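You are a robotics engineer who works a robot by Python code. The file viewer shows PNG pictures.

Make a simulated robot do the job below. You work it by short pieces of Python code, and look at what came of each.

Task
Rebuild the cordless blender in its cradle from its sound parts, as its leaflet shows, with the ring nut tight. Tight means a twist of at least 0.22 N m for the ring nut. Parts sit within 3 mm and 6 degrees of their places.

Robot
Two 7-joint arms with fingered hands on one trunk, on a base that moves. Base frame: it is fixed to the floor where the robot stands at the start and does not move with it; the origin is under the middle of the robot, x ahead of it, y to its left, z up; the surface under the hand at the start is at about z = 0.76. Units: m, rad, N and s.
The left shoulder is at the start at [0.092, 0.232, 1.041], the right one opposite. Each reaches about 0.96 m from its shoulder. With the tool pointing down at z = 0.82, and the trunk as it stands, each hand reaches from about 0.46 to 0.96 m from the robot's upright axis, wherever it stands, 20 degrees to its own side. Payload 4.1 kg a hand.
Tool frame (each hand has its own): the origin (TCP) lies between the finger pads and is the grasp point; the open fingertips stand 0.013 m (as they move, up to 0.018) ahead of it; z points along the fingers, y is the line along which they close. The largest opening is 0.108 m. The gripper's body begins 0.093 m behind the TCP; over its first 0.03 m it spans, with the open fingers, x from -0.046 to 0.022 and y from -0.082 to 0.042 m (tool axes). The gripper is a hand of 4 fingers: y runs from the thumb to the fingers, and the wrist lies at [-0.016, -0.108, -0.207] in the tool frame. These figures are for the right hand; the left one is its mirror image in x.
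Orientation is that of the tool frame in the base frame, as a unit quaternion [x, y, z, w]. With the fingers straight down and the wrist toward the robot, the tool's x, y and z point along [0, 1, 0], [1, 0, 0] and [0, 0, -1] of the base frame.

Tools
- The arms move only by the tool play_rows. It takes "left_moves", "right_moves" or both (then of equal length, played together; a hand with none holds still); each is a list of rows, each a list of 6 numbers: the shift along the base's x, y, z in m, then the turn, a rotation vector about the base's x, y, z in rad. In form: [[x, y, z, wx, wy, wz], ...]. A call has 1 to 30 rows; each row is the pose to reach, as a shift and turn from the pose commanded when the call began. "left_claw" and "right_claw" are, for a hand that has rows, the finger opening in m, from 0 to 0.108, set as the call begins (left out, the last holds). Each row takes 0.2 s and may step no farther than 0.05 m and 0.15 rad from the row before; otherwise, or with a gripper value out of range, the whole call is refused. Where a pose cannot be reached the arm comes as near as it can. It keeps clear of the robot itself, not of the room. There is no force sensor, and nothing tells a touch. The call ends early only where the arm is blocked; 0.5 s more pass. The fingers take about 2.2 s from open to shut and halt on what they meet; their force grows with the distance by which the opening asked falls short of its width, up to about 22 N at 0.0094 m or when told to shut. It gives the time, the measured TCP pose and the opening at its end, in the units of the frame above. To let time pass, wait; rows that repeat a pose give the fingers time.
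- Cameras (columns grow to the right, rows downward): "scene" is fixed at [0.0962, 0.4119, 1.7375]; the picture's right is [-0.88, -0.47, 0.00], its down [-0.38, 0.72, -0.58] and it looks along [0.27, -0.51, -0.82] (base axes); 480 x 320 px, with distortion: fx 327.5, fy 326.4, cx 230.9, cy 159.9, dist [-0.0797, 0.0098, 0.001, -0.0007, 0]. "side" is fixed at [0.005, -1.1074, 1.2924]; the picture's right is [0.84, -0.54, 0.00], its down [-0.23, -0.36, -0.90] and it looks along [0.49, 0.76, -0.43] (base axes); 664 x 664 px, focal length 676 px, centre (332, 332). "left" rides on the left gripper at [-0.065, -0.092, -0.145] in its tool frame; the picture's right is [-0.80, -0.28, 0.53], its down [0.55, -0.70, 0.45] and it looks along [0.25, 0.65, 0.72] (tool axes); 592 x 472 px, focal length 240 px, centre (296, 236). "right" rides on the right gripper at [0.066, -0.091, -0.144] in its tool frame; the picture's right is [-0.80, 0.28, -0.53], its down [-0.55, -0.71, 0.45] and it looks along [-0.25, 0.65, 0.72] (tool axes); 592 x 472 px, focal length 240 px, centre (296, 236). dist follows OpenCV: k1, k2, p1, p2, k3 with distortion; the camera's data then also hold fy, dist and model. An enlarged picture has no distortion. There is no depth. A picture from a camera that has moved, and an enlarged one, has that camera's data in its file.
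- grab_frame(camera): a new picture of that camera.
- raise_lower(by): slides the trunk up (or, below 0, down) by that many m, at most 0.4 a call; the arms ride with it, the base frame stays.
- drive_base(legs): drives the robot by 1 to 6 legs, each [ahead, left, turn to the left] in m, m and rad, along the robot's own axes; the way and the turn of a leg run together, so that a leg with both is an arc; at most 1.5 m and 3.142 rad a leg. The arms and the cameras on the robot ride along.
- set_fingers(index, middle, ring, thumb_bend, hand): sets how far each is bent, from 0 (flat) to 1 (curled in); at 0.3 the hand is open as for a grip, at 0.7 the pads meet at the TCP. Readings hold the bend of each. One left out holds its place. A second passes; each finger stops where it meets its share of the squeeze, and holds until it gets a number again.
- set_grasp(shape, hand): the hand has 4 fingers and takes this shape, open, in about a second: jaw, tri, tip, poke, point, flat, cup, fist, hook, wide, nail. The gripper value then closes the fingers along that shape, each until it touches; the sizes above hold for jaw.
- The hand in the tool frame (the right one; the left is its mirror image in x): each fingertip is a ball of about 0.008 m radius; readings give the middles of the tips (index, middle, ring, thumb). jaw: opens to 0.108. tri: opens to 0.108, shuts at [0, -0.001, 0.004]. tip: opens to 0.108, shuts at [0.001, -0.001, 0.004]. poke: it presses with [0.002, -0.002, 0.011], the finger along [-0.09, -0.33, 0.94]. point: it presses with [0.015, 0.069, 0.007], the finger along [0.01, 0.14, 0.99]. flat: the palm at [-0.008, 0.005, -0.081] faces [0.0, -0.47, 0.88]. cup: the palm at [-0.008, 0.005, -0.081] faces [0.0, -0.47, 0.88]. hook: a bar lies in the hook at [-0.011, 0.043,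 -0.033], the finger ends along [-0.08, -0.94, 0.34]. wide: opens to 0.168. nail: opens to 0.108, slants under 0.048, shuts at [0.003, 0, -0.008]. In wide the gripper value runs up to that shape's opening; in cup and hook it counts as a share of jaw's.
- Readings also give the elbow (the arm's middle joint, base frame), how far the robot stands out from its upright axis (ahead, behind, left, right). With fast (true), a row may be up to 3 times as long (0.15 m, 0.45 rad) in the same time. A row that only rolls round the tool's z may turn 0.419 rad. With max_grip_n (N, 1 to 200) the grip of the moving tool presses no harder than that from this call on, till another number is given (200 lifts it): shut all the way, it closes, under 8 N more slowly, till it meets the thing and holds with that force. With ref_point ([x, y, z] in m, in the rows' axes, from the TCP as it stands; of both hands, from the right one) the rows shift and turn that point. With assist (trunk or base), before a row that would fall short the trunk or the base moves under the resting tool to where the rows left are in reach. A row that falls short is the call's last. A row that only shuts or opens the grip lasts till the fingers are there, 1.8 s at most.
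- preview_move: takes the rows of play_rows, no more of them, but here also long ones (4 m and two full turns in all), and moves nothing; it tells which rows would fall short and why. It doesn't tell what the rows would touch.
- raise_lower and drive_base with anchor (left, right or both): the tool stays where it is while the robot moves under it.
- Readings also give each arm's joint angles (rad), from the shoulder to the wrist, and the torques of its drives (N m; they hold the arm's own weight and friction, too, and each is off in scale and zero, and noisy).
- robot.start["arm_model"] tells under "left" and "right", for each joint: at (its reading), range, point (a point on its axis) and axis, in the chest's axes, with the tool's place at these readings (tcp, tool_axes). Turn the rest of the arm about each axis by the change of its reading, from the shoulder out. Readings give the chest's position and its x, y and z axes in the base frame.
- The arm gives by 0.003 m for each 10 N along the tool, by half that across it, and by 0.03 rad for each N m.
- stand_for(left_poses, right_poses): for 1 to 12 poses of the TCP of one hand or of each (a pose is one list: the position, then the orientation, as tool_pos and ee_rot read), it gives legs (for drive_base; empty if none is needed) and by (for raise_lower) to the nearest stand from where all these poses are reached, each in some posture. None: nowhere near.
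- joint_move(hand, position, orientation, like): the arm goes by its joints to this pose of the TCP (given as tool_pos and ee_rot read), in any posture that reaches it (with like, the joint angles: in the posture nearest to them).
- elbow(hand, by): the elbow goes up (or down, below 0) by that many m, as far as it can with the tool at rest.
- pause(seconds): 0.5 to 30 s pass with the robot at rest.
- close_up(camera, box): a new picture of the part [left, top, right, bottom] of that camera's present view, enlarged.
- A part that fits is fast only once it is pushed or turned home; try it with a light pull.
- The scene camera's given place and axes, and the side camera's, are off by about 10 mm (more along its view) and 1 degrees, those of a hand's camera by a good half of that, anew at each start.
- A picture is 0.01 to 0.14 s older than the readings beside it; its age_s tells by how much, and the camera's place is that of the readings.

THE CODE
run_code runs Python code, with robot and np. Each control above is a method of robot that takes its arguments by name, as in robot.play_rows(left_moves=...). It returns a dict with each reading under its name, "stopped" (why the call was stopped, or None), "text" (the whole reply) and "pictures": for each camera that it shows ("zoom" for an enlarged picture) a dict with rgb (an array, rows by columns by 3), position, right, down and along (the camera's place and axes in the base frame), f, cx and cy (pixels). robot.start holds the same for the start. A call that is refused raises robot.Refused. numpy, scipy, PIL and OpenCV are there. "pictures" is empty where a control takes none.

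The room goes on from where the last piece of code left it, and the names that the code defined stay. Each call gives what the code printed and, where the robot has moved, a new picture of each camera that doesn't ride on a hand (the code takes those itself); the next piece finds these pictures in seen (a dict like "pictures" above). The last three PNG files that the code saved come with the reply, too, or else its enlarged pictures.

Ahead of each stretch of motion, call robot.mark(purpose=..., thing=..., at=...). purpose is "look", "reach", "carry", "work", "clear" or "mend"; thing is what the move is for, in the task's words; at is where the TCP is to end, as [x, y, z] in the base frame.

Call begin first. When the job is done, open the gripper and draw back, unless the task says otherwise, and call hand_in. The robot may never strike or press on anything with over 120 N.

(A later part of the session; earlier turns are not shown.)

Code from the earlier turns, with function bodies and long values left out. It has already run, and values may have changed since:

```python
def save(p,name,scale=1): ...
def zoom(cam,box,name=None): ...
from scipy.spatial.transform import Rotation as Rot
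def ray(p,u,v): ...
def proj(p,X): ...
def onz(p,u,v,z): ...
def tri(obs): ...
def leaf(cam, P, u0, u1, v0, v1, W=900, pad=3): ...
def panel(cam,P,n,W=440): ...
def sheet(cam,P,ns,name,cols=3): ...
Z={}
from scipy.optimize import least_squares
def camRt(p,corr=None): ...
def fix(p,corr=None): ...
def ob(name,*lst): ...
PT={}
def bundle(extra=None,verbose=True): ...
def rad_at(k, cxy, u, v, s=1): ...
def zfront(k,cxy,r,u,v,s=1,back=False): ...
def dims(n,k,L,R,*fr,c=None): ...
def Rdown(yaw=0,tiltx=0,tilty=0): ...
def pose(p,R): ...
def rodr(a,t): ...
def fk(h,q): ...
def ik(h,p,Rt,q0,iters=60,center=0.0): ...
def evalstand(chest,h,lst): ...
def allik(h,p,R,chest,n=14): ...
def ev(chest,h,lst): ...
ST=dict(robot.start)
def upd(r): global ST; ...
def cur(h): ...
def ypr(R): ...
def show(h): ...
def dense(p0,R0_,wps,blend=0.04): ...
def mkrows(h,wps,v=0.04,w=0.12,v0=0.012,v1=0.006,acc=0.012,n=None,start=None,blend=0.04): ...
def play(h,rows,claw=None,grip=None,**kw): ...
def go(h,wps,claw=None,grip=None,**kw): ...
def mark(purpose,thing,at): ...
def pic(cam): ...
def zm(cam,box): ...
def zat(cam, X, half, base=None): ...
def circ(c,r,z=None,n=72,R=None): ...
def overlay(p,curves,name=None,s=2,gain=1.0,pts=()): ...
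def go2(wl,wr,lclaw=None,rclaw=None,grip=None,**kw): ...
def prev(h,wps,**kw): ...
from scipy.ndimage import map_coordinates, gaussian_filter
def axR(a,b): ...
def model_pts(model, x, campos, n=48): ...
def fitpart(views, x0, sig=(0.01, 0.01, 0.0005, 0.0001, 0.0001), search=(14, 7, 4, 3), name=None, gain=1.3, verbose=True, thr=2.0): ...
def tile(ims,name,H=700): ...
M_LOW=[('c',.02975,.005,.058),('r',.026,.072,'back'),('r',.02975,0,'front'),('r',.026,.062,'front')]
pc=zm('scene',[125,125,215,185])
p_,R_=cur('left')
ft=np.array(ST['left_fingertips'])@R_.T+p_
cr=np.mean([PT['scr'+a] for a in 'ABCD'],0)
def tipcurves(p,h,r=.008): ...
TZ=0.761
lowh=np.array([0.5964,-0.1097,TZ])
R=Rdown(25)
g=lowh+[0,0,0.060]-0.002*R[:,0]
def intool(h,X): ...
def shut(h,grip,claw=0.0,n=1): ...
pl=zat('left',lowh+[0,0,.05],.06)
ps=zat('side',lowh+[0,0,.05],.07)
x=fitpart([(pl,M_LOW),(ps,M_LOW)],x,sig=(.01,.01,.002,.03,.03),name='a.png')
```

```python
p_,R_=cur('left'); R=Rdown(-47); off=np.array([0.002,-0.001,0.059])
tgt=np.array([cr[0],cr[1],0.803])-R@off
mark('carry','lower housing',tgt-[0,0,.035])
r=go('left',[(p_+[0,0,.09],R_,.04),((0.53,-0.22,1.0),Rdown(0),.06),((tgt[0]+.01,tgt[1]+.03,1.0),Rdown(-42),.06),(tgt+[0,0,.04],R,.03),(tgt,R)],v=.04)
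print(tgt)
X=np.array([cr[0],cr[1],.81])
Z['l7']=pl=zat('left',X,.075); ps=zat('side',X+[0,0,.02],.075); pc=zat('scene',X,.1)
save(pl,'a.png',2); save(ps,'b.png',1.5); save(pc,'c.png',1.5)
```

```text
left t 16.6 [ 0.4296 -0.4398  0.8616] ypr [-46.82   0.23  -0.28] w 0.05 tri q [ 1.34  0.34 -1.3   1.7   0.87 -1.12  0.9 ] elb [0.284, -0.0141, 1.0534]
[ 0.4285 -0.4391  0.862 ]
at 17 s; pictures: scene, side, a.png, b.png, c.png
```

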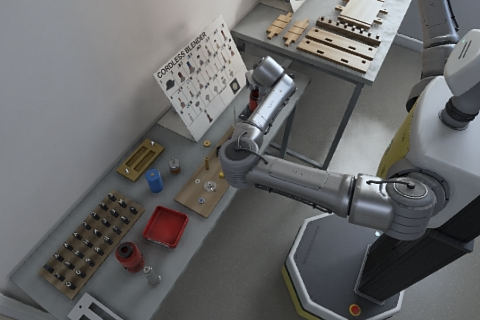

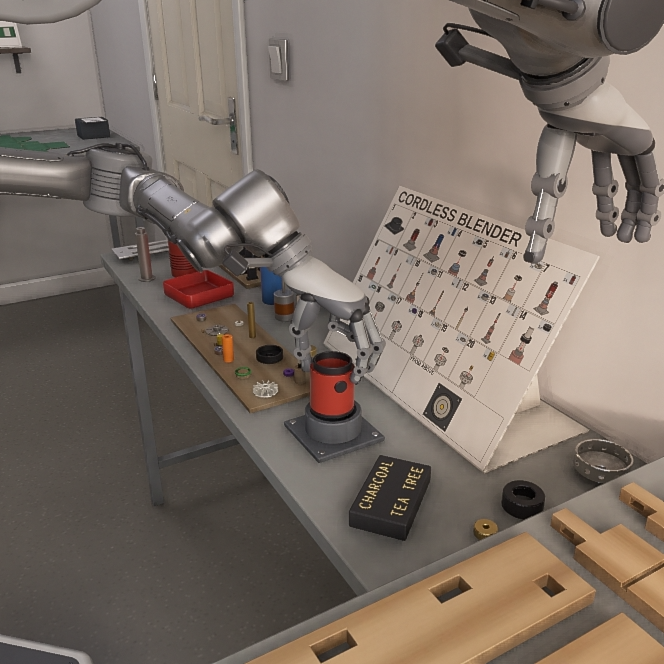

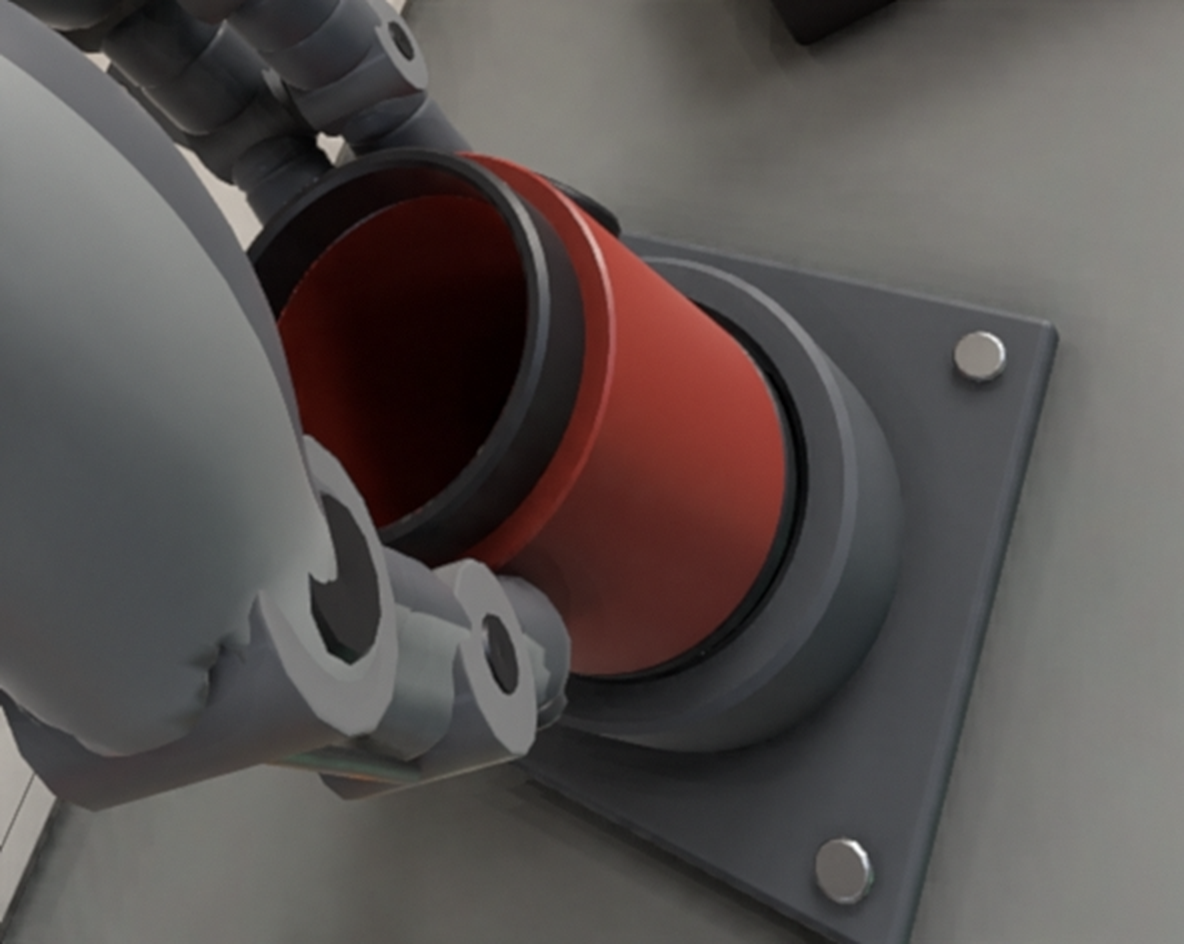

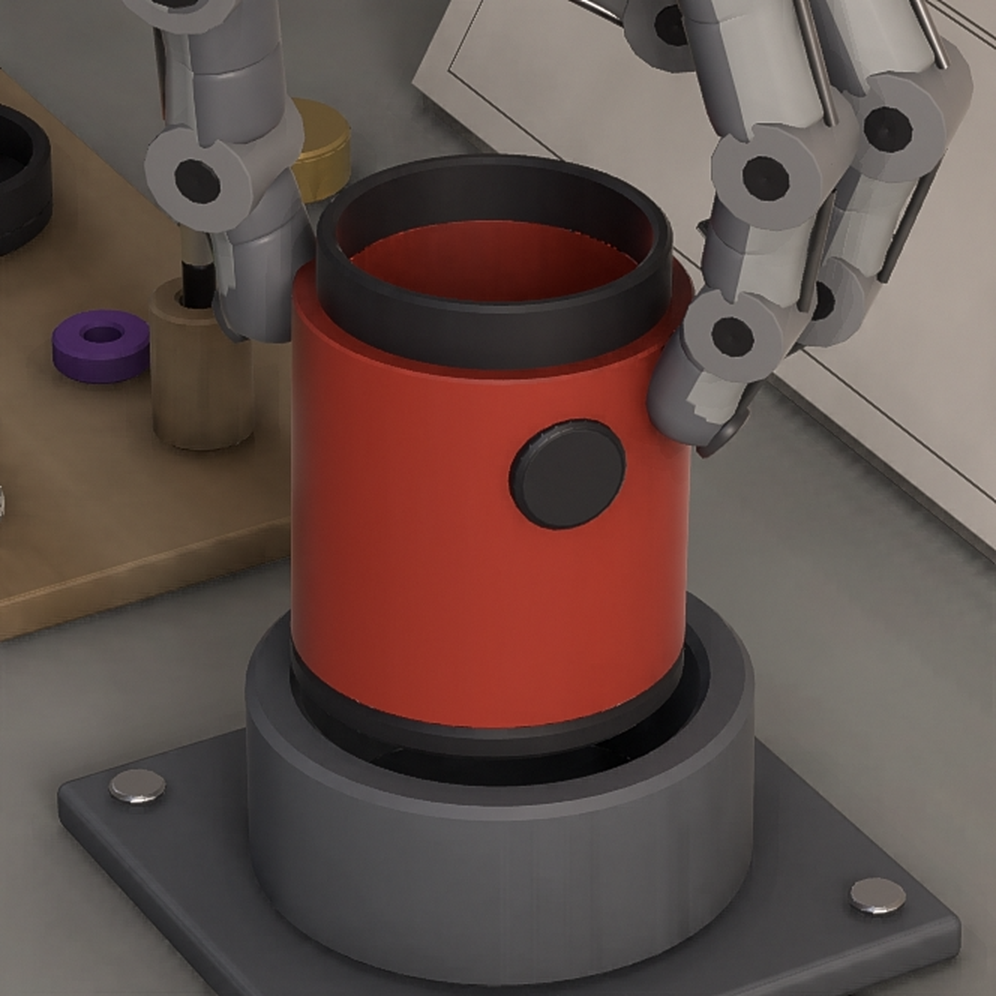

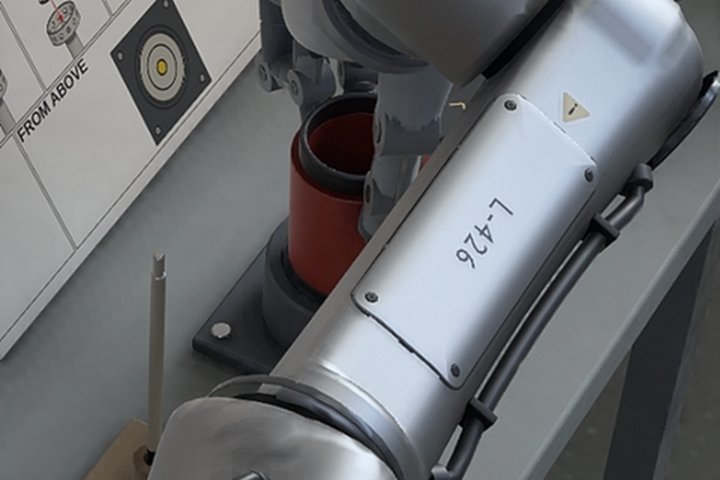

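```python
print(ST['left_fingertips'],ST['left_bend'])
L3=pic('left'); overlay(L3,[],'a.png',pts=[PT[n] for n in PT if (np.array(PT[n])-fix(L3)['position'])@fix(L3)['along']>0.02])
Z['l8']=zm('left',[330,80,530,240]); overlay(Z['l8'],[],'b.png',pts=[PT[n] for n in ['nut','brass2','rusty','t2a','t2b','guard']])
Z['l9']=zm('left',[150,350,400,472]); overlay(Z['l9'],[],'c.png',pts=[PT[n] for n in ['fan','seal','shaft','bd1','bd2','opeg','brass1']])
```

```text
[[-0.0098, 0.0302, 0.0048], [0.0091, 0.0317, 0.004], [0.0267, -0.0051, -0.0713], [0.0047, -0.0387, 0.0024]] [0.53, 0.53, 1.0, 0.51]
at 17 s; pictures: a.png, b.png, c.png
```

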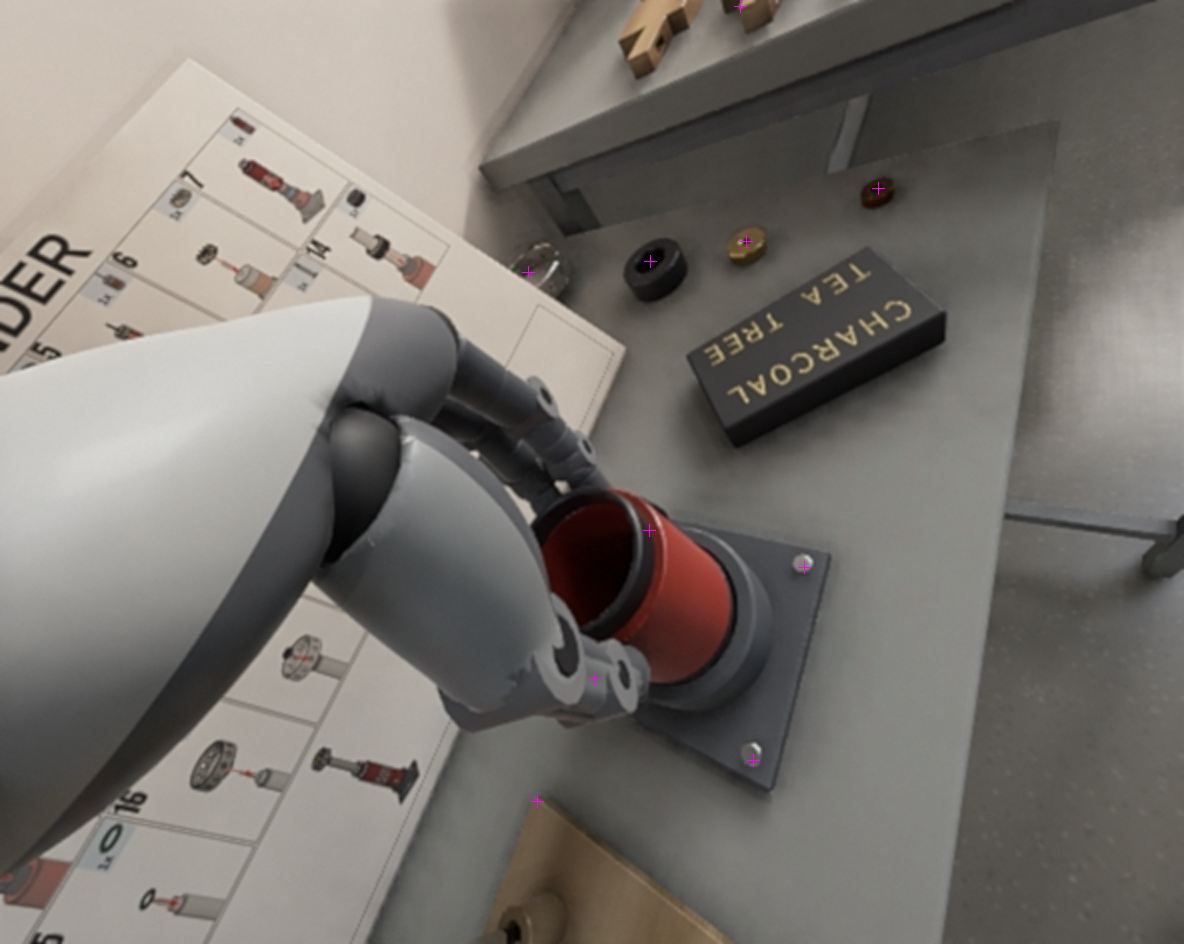

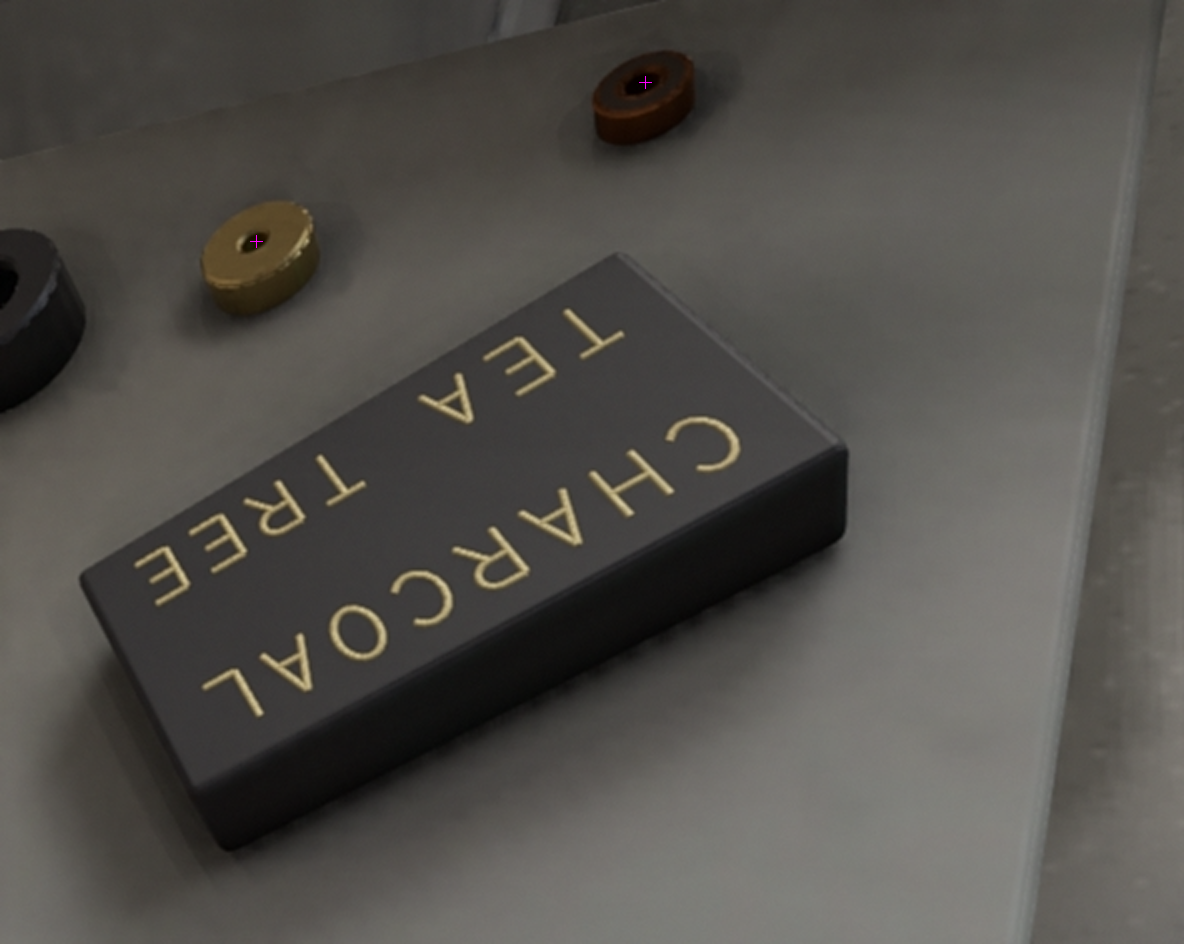

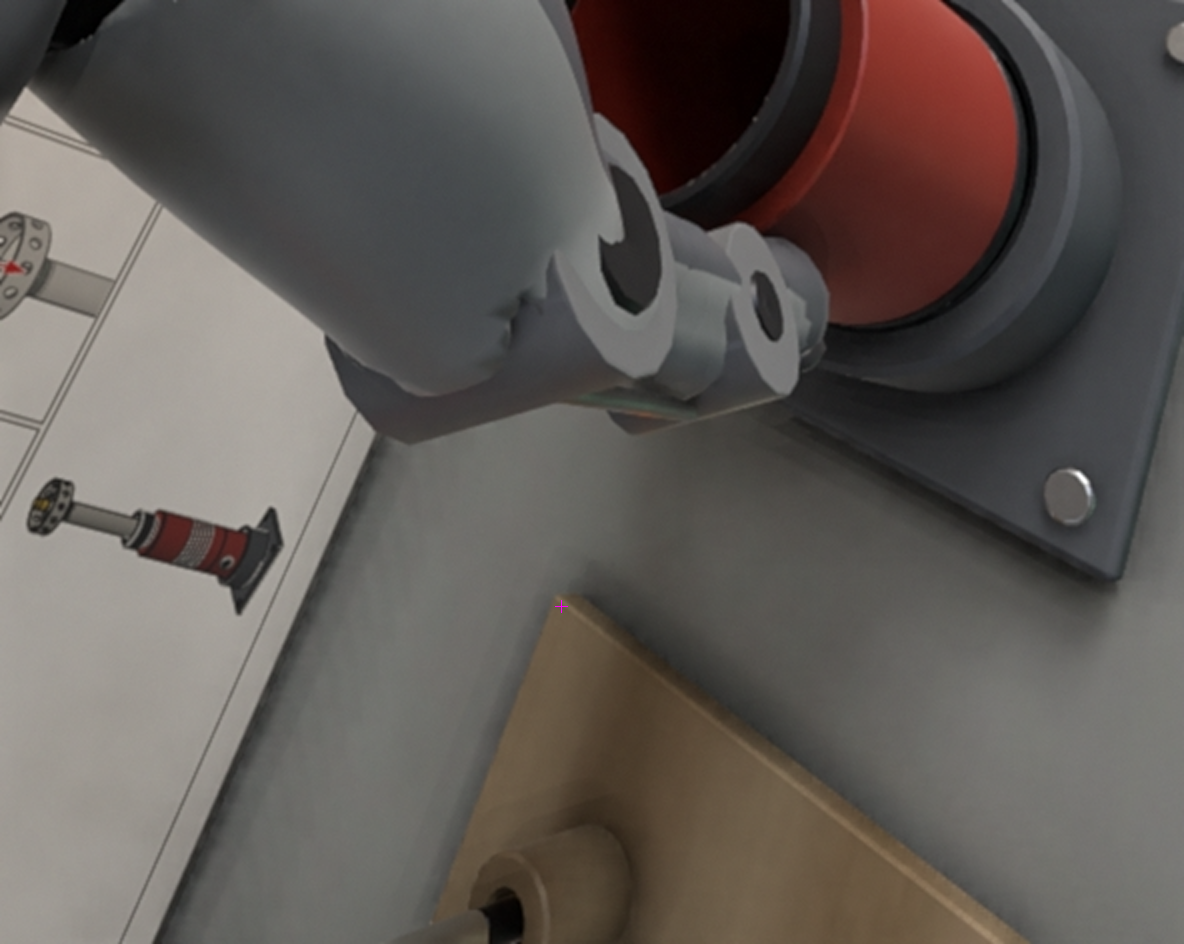

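```python
ob('scrB',('l7',979,356)); ob('scrA',('l7',842,871),('l9',1067,496)); ob('brass2',('l8',253,242)); ob('rusty',('l8',642,84)); ob('bd1',('l9',556,597))
s=bundle()
for n in ['batt','motor','bearA','bearB','coup','fan','shaft','bd1']: print(n,PT[n])
cr=np.mean([PT['scr'+a] for a in 'ABCD'],0); print(cr)
dims('cr','s6',(166,270),(479,270),(323,307),(325,408),c=cr)
M_CR=[('c',.039,-.025,-.003),('r',.0375,0,(-120,120)),('r',.039,-.030,'front')]
xc=fitpart([(Z['s6'],M_CR+[('r',.0375,0,'all')]),(Z['l2'],[('r',.0375,0,'all'),('r',.032,0,'all')]),(Z['r4'],M_CR+[('r',.0375,0,'all')])],[cr[0],cr[1],cr[2]+.029],sig=(.01,.01,.002,1e-4,1e-4),search=(5,3,3),name='a.png')
M_LOW=[('c',.02975,.005,.058),('r',.026,.072,'back'),('r',.02975,.004,'front'),('r',.026,.062,'front')]
p_,R_=cur('left')
x=fitpart([(pl,M_LOW),(ps,M_LOW)],p_+R_@off,sig=(.01,.01,.003,.03,.03),search=(20,10,5,3),name='b.png')
print(intool('left',x))
xc2=fitpart([(pl,M_CR),(ps,M_CR)],xc,sig=(.01,.01,.002,1e-4,1e-4),search=(5,3,3),name='c.png')
o,d=ray(fix(ps),568/1.5,476/1.5); oc=o[:2]-x[:2]; a=d[:2]@d[:2]; b=2*oc@d[:2]; t=(-b-np.sqrt(b*b-4*a*(oc@oc-.0315**2)))/2/a; B=o+t*d; print('button az',np.degrees(np.arctan2(*(B[:2]-x[:2])[::-1])))
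```

```text
side [ 0.0059 -0.0004 -0.002   0.0018 -0.0101  0.0017]
scene [-0.0006  0.0025  0.0008 -0.0049  0.0035 -0.0082]
left [-0.0052  0.0038  0.0089  0.0015  0.0126 -0.0046]
right [ 0.0027 -0.0011  0.0023 -0.0073 -0.0041  0.0057]
left0 [ 0.02 -0.08  0.1   0.46  0.03  0.04]
left16.6 [ 0.03  0.06  0.02  0.08  0.08 -0.37]
left4.5 [ 0.13  0.02  0.08 -0.55  0.21 -0.37]
left8.8 [-0.25  0.02 -0.21  0.03 -0.15  0.62]
right0 [-0.02 -0.13 -0.05  0.5  -0.55  0.15]
right4.5 [ 0.04  0.12  0.06 -0.73  0.4  -0.02]
rms 0.38035312603183713
batt [0.5797 0.0322 0.8458]
motor [ 0.5594 -0.0548  0.8459]
bearA [0.4153 0.0085 0.7765]
bearB [ 0.3894 -0.1383  0.7765]
coup [ 0.3906 -0.1718  0.8122]
fan [ 0.3957 -0.2963  0.7779]
shaft [ 0.4552 -0.2991  0.9148]
bd1 [ 0.4839 -0.335   0.7676]
[ 0.429  -0.4384  0.7698]
cr dia 78.2 z front [np.float64(0.7986), np.float64(0.7696)]
fit [ 0.429  -0.4382  0.8   ] tilt deg [-0. -0.] med px [('side', 0.32, 121), ('left', 0.82, 94), ('right', 1.39, 123)]
fit [ 0.4274 -0.4378  0.8042] tilt deg [ 0.36 -0.94] med px [('left', 1.41, 117), ('side', 1.13, 128)]
[ 0.     -0.0027  0.0574]
fit [ 0.4289 -0.4386  0.7999] tilt deg [-0. -0.] med px [('left', 0.44, 74), ('side', 0.45, 75)]
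button az -100.19008032216662
at 17 s; pictures: a.png, b.png, c.png
```

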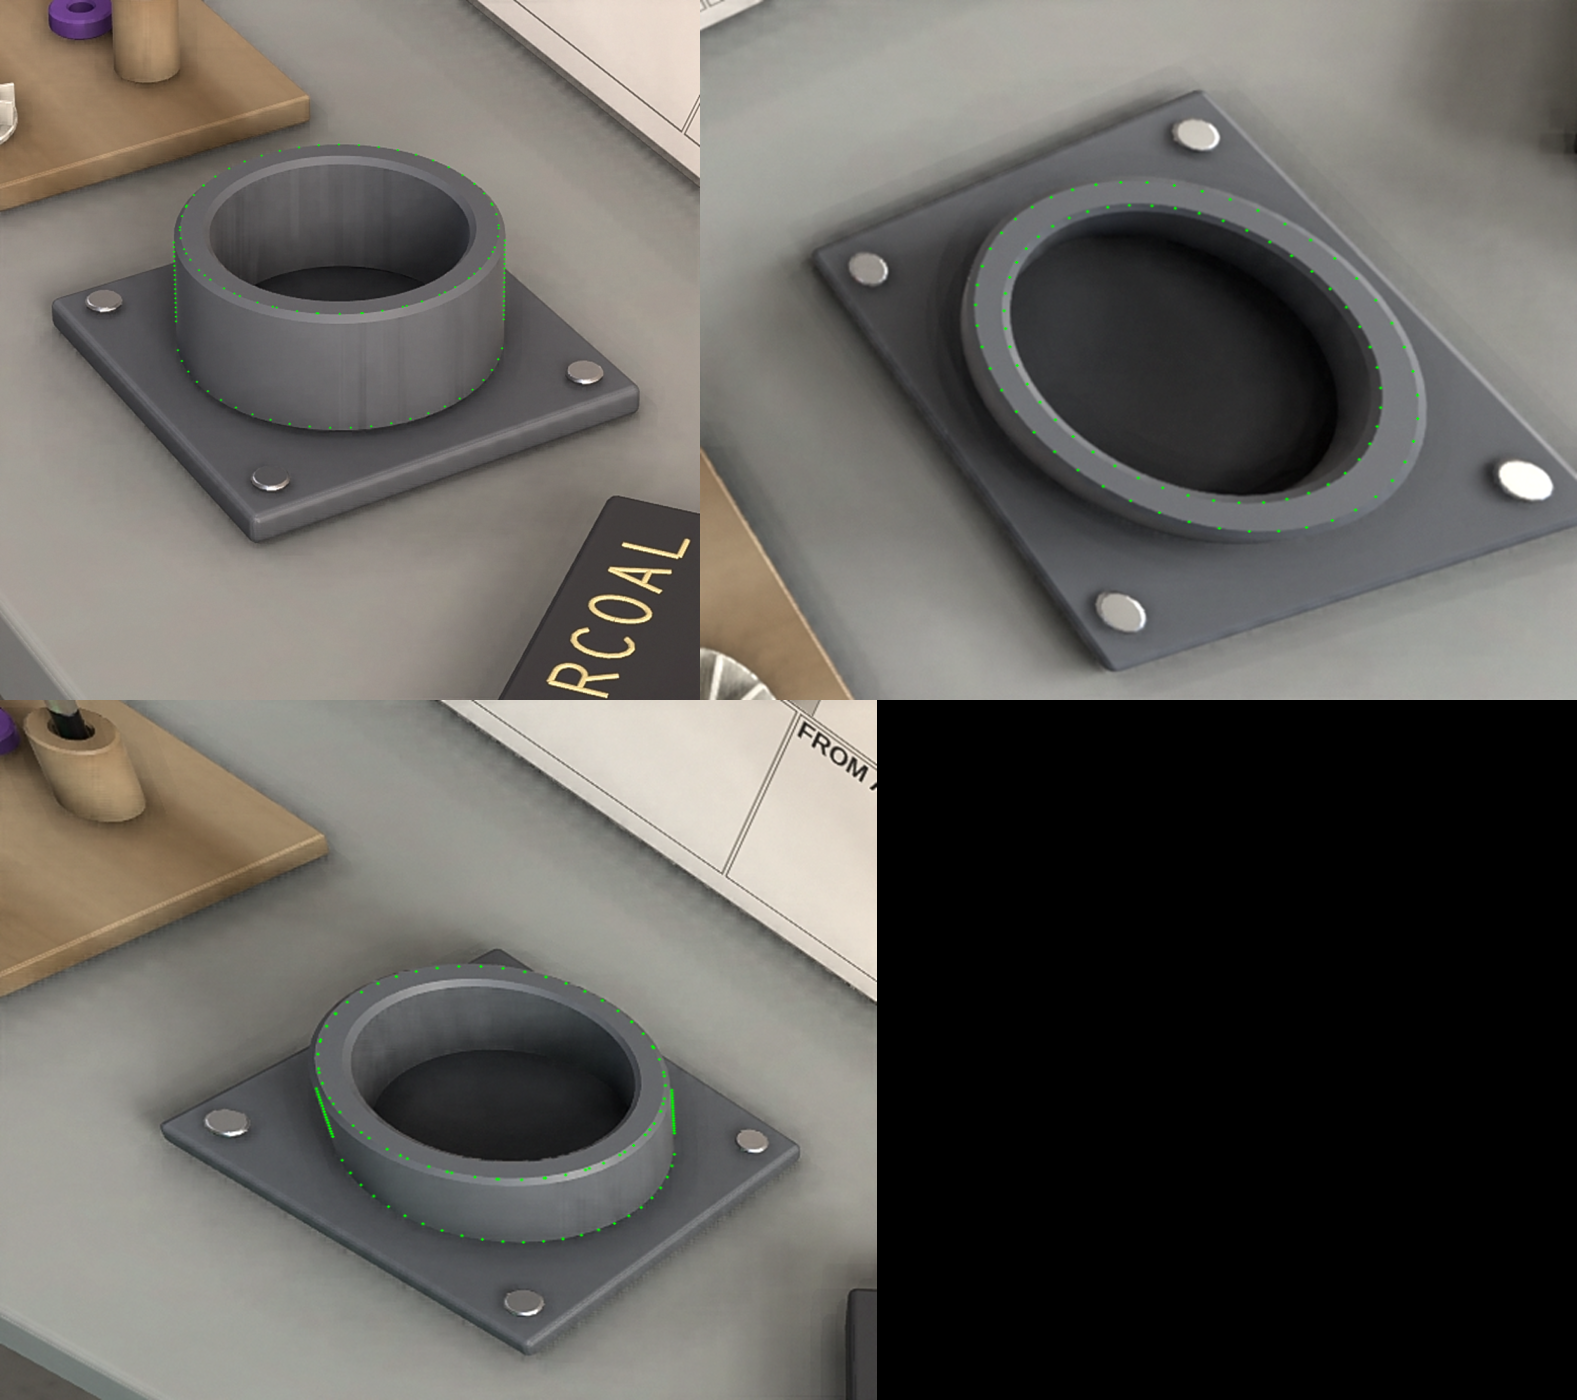

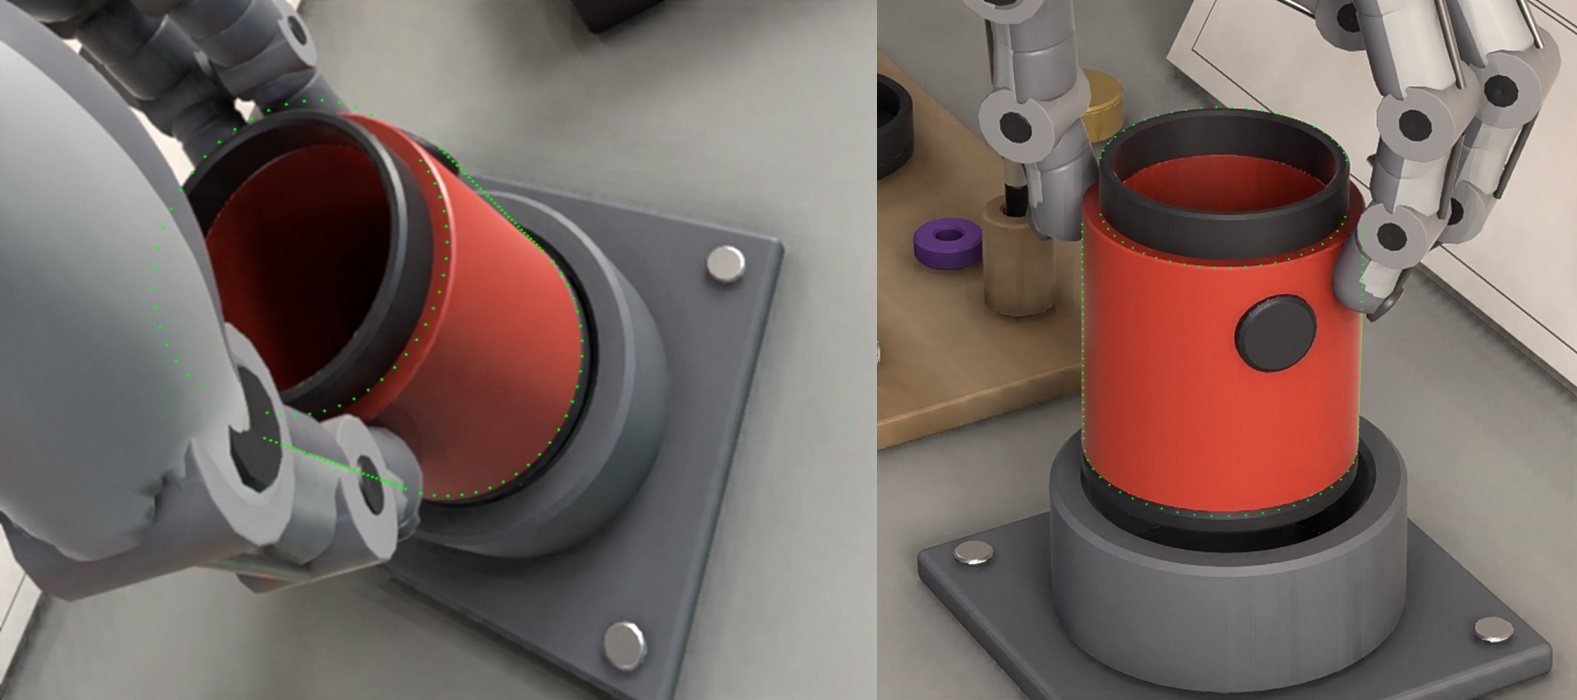

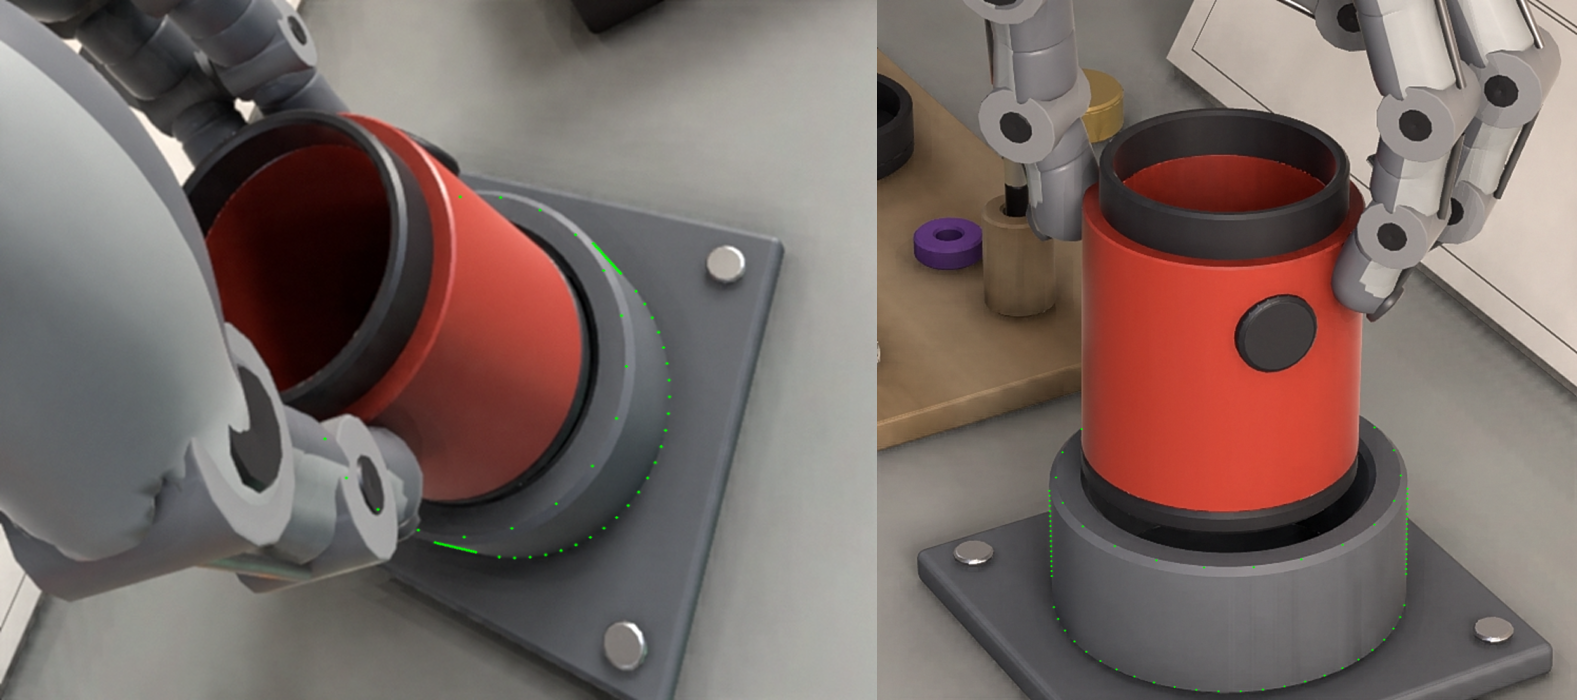

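```python
def fitpart(views,x0,sig=(.01,.01,.0005,1e-4,1e-4),search=(14,7,4,3),name=None,gain=1.3,verbose=True,thr=2.0,free=None,pm=False,W=None):
    x0=np.r_[x0,np.zeros(5-len(x0))].astype(float); sig=np.array(sig,float)
    items=[]
    for p,m in views:
        for it in m:
            if it not in items: items.append(it)
    if free: x0=np.r_[x0,np.zeros(2*len(items))]; sig=np.r_[sig,np.tile(free,len(items))]
    x=x0.copy()
    def mod(m,x):
        if not free: return m
        out=[]
        for it in m:
            dr,dz=x[5+2*items.index(it):][:2]
            out.append(('r',it[1]+dr,it[2]+dz,it[3]) if it[0]=='r' else ('c',it[1]+dr)+tuple(it[2:]))
        return out
    Q=[fix(p) for p,m in views]; G=[gaussian_filter(p['rgb'].astype(float),(1,1,0)) for p,m in views]
    for k in search:
        data=[]
        for (p,m),q,g in zip(views,Q,G):
            P,T=model_pts(mod(m,x),x,q['position']); uv=proj(q,P); t=proj(q,P+T*1e-4)-uv; t/=np.linalg.norm(t,axis=1)[:,None]+1e-12; nrm=np.stack([t[:,1],-t[:,0]],1)
            o=np.arange(-k-1,k+1.01,.5); prof=0
            for dt in (-2,0,2):
                X=uv[:,None]+nrm[:,None]*o[None,:,None]+t[:,None]*dt-.5
                prof=prof+np.stack([map_coordinates(g[...,c_],[X[...,1],X[...,0]],order=1,mode='nearest') for c_ in range(3)],-1)/3
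            d=np.linalg.norm(prof[:,2:]-prof[:,:-2],axis=2); oo=o[1:-1]
            j=np.clip((d*np.exp(-.5*(oo/(k*1.0))**2)).argmax(1),1,len(oo)-2); I=np.arange(len(j))
            a,b,c_=d[I,j-1],d[I,j],d[I,j+1]; off=oo[j]+np.clip(.25*(a-c_)/np.minimum(a-2*b+c_,-1e-6),-.5,.5)
            H,W_=g.shape[:2]; ok=(b>thr)&(uv>3).all(1)&(uv<[W_-3,H-3]).all(1)
            if 'mask' in p: ok&=p['mask'][np.clip(uv[:,1],0,H-1).astype(int),np.clip(uv[:,0],0,W_-1).astype(int)]==0
            data.append((uv+nrm*off[:,None],nrm,ok))
        def res(x,sep=False):
            r=[((proj(q,model_pts(mod(m,x),x,q['position'])[0])-e)*nr).sum(1)[ok] for (p,m),q,(e,nr,ok) in zip(views,Q,data)]
            return r if sep else np.concatenate(r)
        def full(x):
            r=res(x); sc=max(k/4,1.0)
            return np.r_[np.sign(r)*sc*np.sqrt(np.log1p((r/sc)**2))/3,(x-x0)/sig]
        x=least_squares(full,x,x_scale=np.r_[[1e-3]*3+[1e-2]*2,[1e-3]*(len(x)-5)]).x
    if verbose: print('fit',x[:3],'tilt deg',np.round(np.degrees(x[3:5]),2),'med px',[(p['cam'],round(float(np.median(np.abs(r))),2) if len(r) else None,len(r)) for r,(p,m) in zip(res(x,True),views)])
    if pm: print([tuple(round(float(a),4) if isinstance(a,float) else a for a in it) for it in mod(items,x)])
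    if name: tile([overlay(p,[model_pts(mod(m,x),x,q['position'])[0]],s=1.5,gain=gain) for (p,m),q in zip(views,Q)],name)
    return x[:5]
M_LOW=[('c',.02975,.008,.055),('r',.0255,.071,'back'),('r',.02975,.005,'front'),('r',.0255,.0625,'front')]
x=fitpart([(pl,M_LOW),(ps,M_LOW)],x,sig=(.01,.01,.001,.03,.03),search=(9,6,4,3),name='b.png',free=(.0005,.001),pm=True)
print(intool('left',x))
```

```text
fit [ 0.4274 -0.4373  0.8045] tilt deg [ 0.56 -1.73] med px [('left', 1.48, 115), ('side', 0.63, 129)]
[('c', 0.0299, 0.008, 0.055), ('r', 0.0259, 0.0717, 'back'), ('r', 0.0303, 0.0051, 'front'), ('r', 0.0258, 0.062, 'front')]
[ 0.0004 -0.0031  0.0571]
at 17 s; pictures: b.png
```

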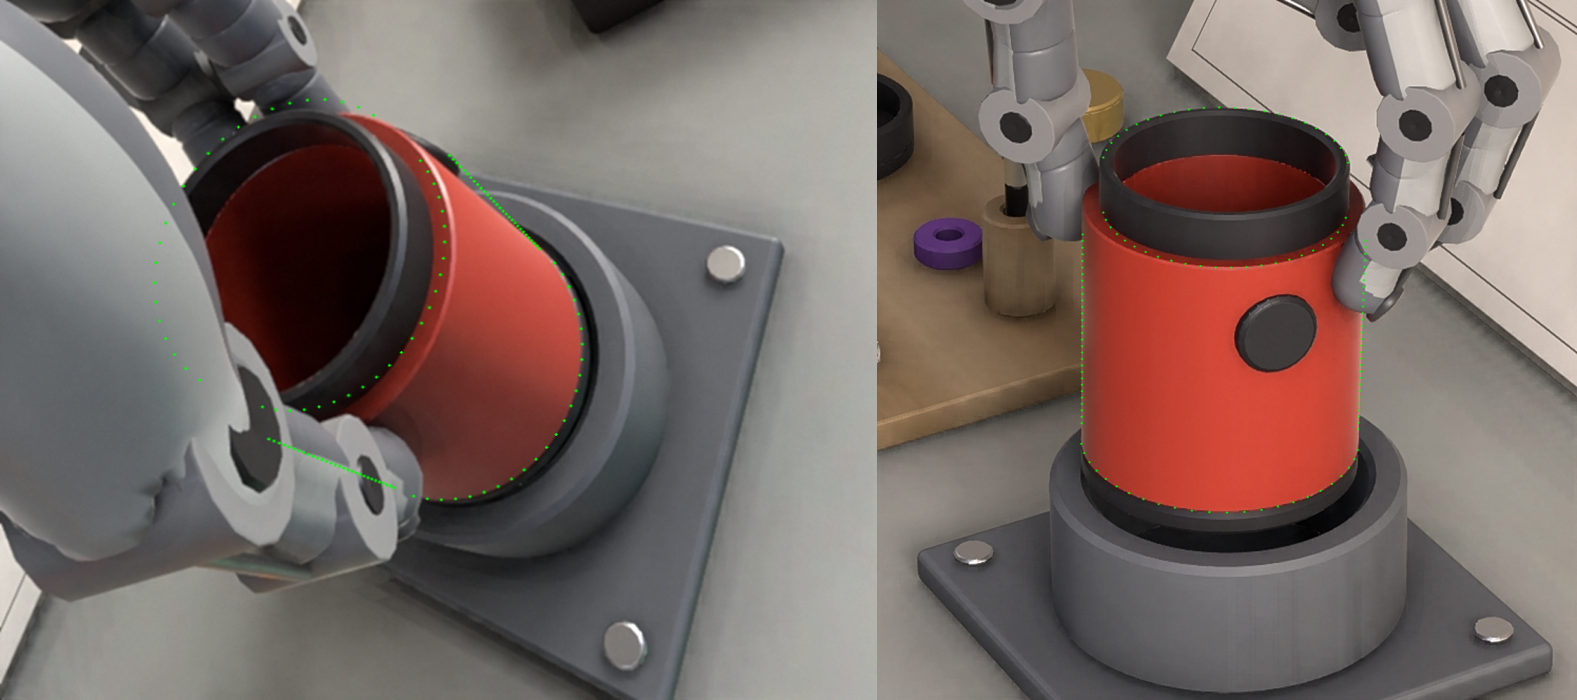

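```python
M_LOW=[('c',.030,.008,.055),('r',.026,.0715,'back'),('r',.030,.005,'front'),('r',.026,.0625,'front'),('r',.023,.0625,(130,230))]
x=fitpart([(pl,M_LOW),(ps,M_LOW)],[0.4274,-0.4373,0.8045,0.02,0.005],sig=(.01,.01,.001,.03,.03),search=(8,6,4,3),name='b.png',free=(.0003,.0005),pm=True)
print(intool('left',x))
```

```text
fit [ 0.4273 -0.4376  0.8036] tilt deg [1.86 0.51] med px [('left', 0.56, 125), ('side', 0.27, 144)]
[('c', 0.03, 0.008, 0.055), ('r', 0.0261, 0.0719, 'back'), ('r', 0.0301, 0.0048, 'front'), ('r', 0.026, 0.0623, 'front'), ('r', 0.023, 0.0624, (130, 230))]
[ 0.0001 -0.003   0.058 ]
at 17 s; pictures: b.png
```

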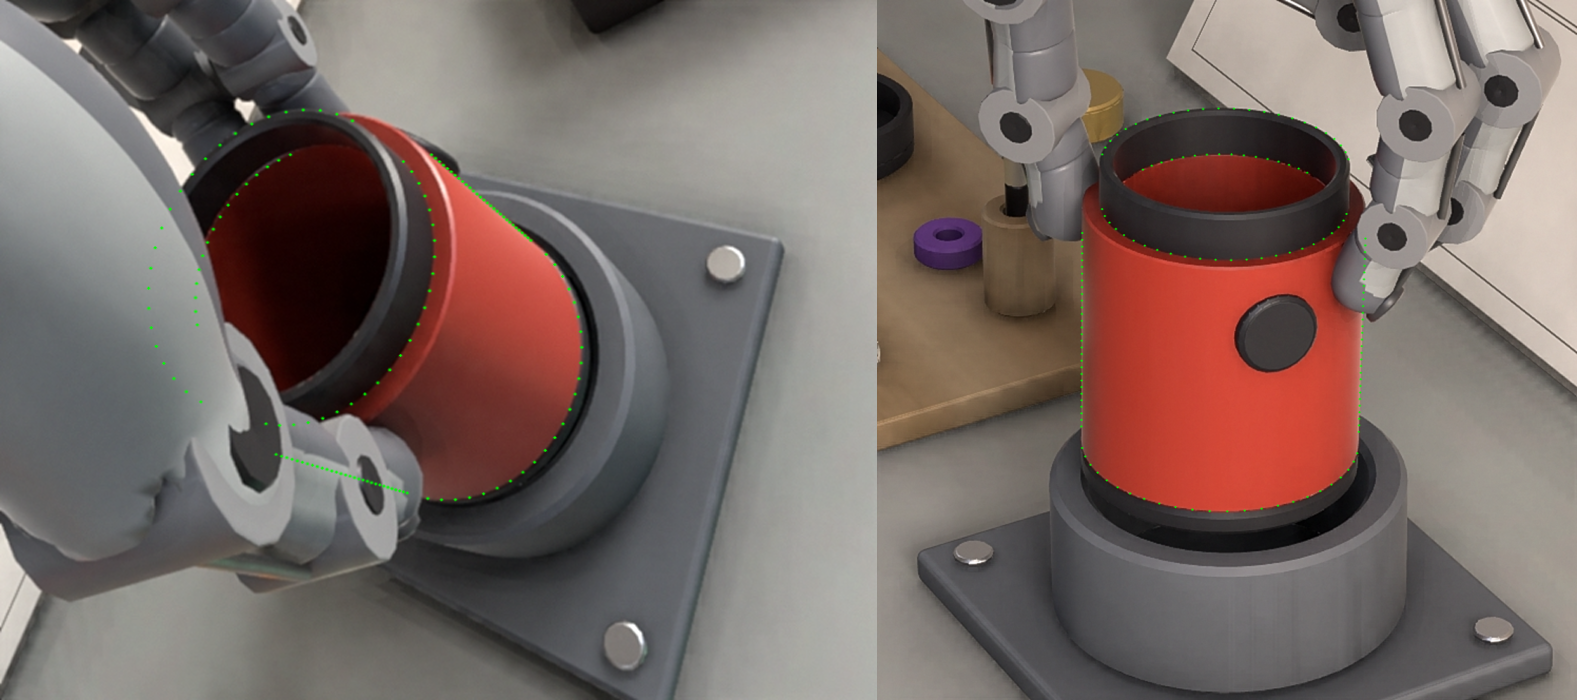

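```python
AX=np.array([0.4290,-0.4384])
def toolfor(h,x,base,dyaw=0,tilt=(0,0),kt=1.0):
    # tool pose that brings the held part (pose x) upright with its base at 'base'
    p_,R_=cur(h); D=Rot.from_euler('z',dyaw,degrees=True).as_matrix()@axR(*tilt)@axR(x[3]*kt,x[4]*kt).T
    return np.array(base)+D@(p_-x[:3]),D@R_
def ax(z,d=(0,0)): return np.array([AX[0]+d[0],AX[1]+d[1],z])
def held(h,x):
    p_,R_=cur(h); return (x[:3]-p_)@R_, axR(x[3],x[4])[:,2]@R_
def heldnow(h,hd):
    p_,R_=cur(h); a=R_@hd[1]; return np.r_[p_+R_@hd[0],a[0],a[1]]
hd=held('left',x)
w1=toolfor('left',x,ax(.803),7.5); w2=toolfor('left',x,ax(.7695),7.5)
mark('carry','lower housing',w2[0])
rows=mkrows('left',[w1],v=.01,w=.05,v0=.005,v1=.004); rows+= [rows[-1]]
p0,R0_=cur('left')
def seg(h,start,wps,**kw):
    # rows for a later stretch, given relative to the present pose
    p0,R0_=cur(h); rr=np.array(mkrows(h,wps,start=start,**kw))
    return np.hstack([rr[:,:3]+start[0]-p0,(Rot.from_rotvec(rr[:,3:])*Rot.from_matrix(start[1]@R0_.T)).as_rotvec()]).tolist()
rows+=seg('left',w1,[w2],v=.005,v0=.002,v1=.002,acc=.002)
print(len(rows)); r=play('left',rows); show('left'); print(w2[0],heldnow('left',hd),r['left_joint torques'])
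X=ax(.81); pl=zat('left',X,.075); ps=zat('side',X,.075)
M2=[('c',.030,.035,.055),('r',.026,.072,'back'),('r',.026,.0623,'front'),('r',.023,.0624,(130,230))]
x=fitpart([(pl,M2),(ps,M2)],heldnow('left',hd),sig=(.01,.01,.003,.03,.03),search=(10,6,4,3),name='b.png')
```

```text
13
left t 19.7 [ 0.4298 -0.4405  0.8284] ypr [-39.6   -0.62   1.86] w 0.0504 tri q [ 1.29  0.29 -1.34  1.68  0.71 -1.18  1.05] elb [0.2815, -0.0233, 1.0225]
[ 0.4298 -0.4411  0.8275] [ 0.4293 -0.4375  0.7704 -0.0043 -0.0062] [28.84, 8.24, 5.37, 2.32, -1.67, 0.97, -0.25]
fit [ 0.4287 -0.4399  0.7714] tilt deg [-0.91 -1.05] med px [('left', 1.38, 85), ('side', 0.39, 93)]
at 20 s; pictures: scene, side, b.png
```

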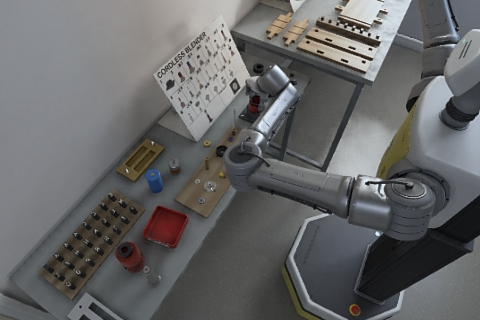

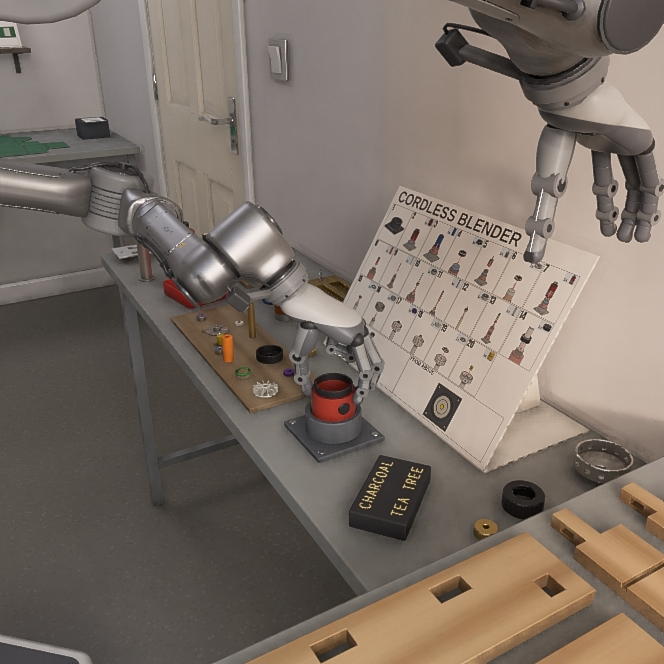

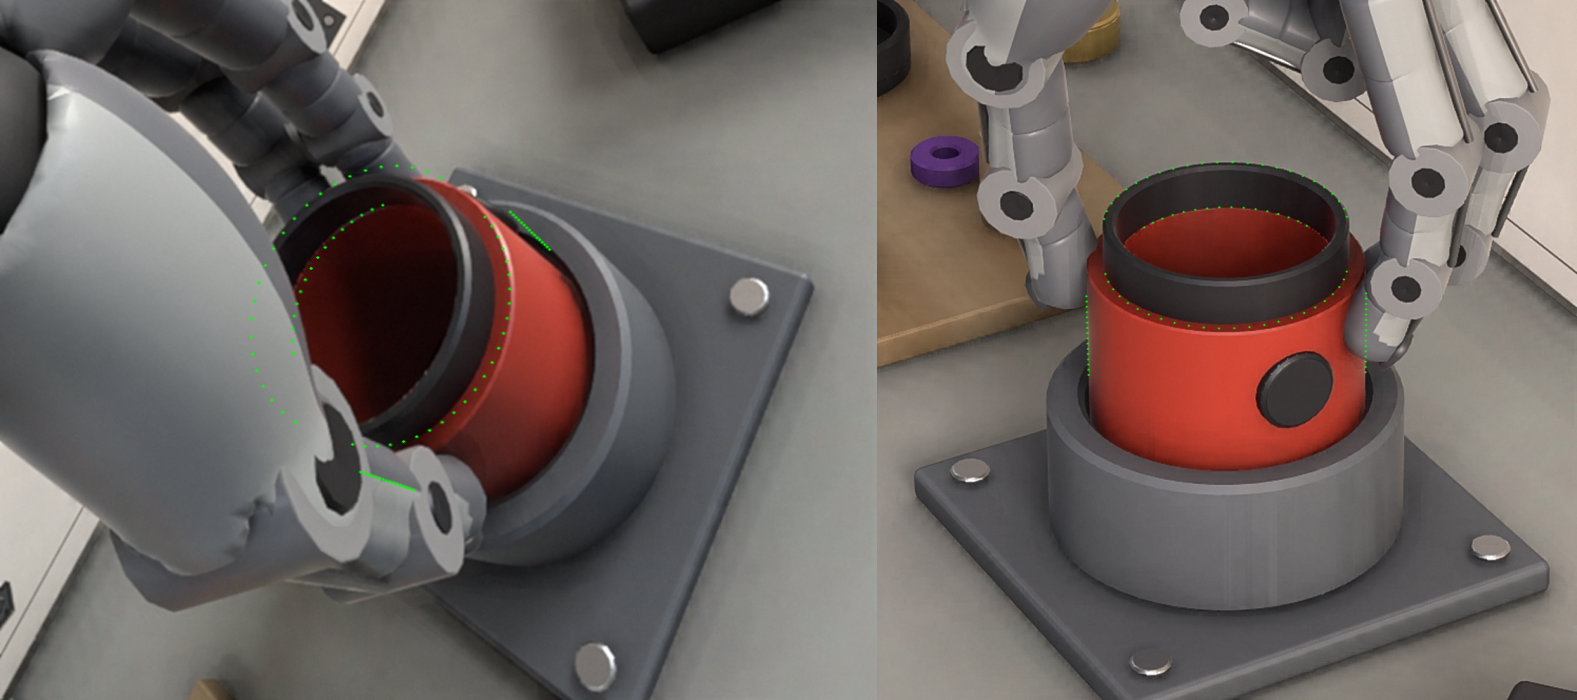

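```python
x=fitpart([(pl,M2),(ps,M2)],ax(.770),sig=(.01,.01,.003,.01,.01),search=(8,6,4,3),name='b.png')
print('floor', zfront('s6',AX,.0305,325,253,back=True), zfront('r4',AX,.0305,665,472,s=2,back=True))
print('button az',end=' '); o,d=ray(fix(ps),(1296-877)/700*664,390/700*664); oc=o[:2]-x[:2]; a=d[:2]@d[:2]; b=2*oc@d[:2]; t=(-b-np.sqrt(b*b-4*a*(oc@oc-.0315**2)))/2/a; B=o+t*d; print(np.degrees(np.arctan2(*(B[:2]-x[:2])[::-1])))
```

```text
fit [ 0.4293 -0.4384  0.7702] tilt deg [-0.03 -0.3 ] med px [('left', 1.99, 74), ('side', 0.28, 93)]
floor 0.7695502576207678 0.7705579479922993
button az -94.28316204349386
at 20 s; pictures: b.png
```

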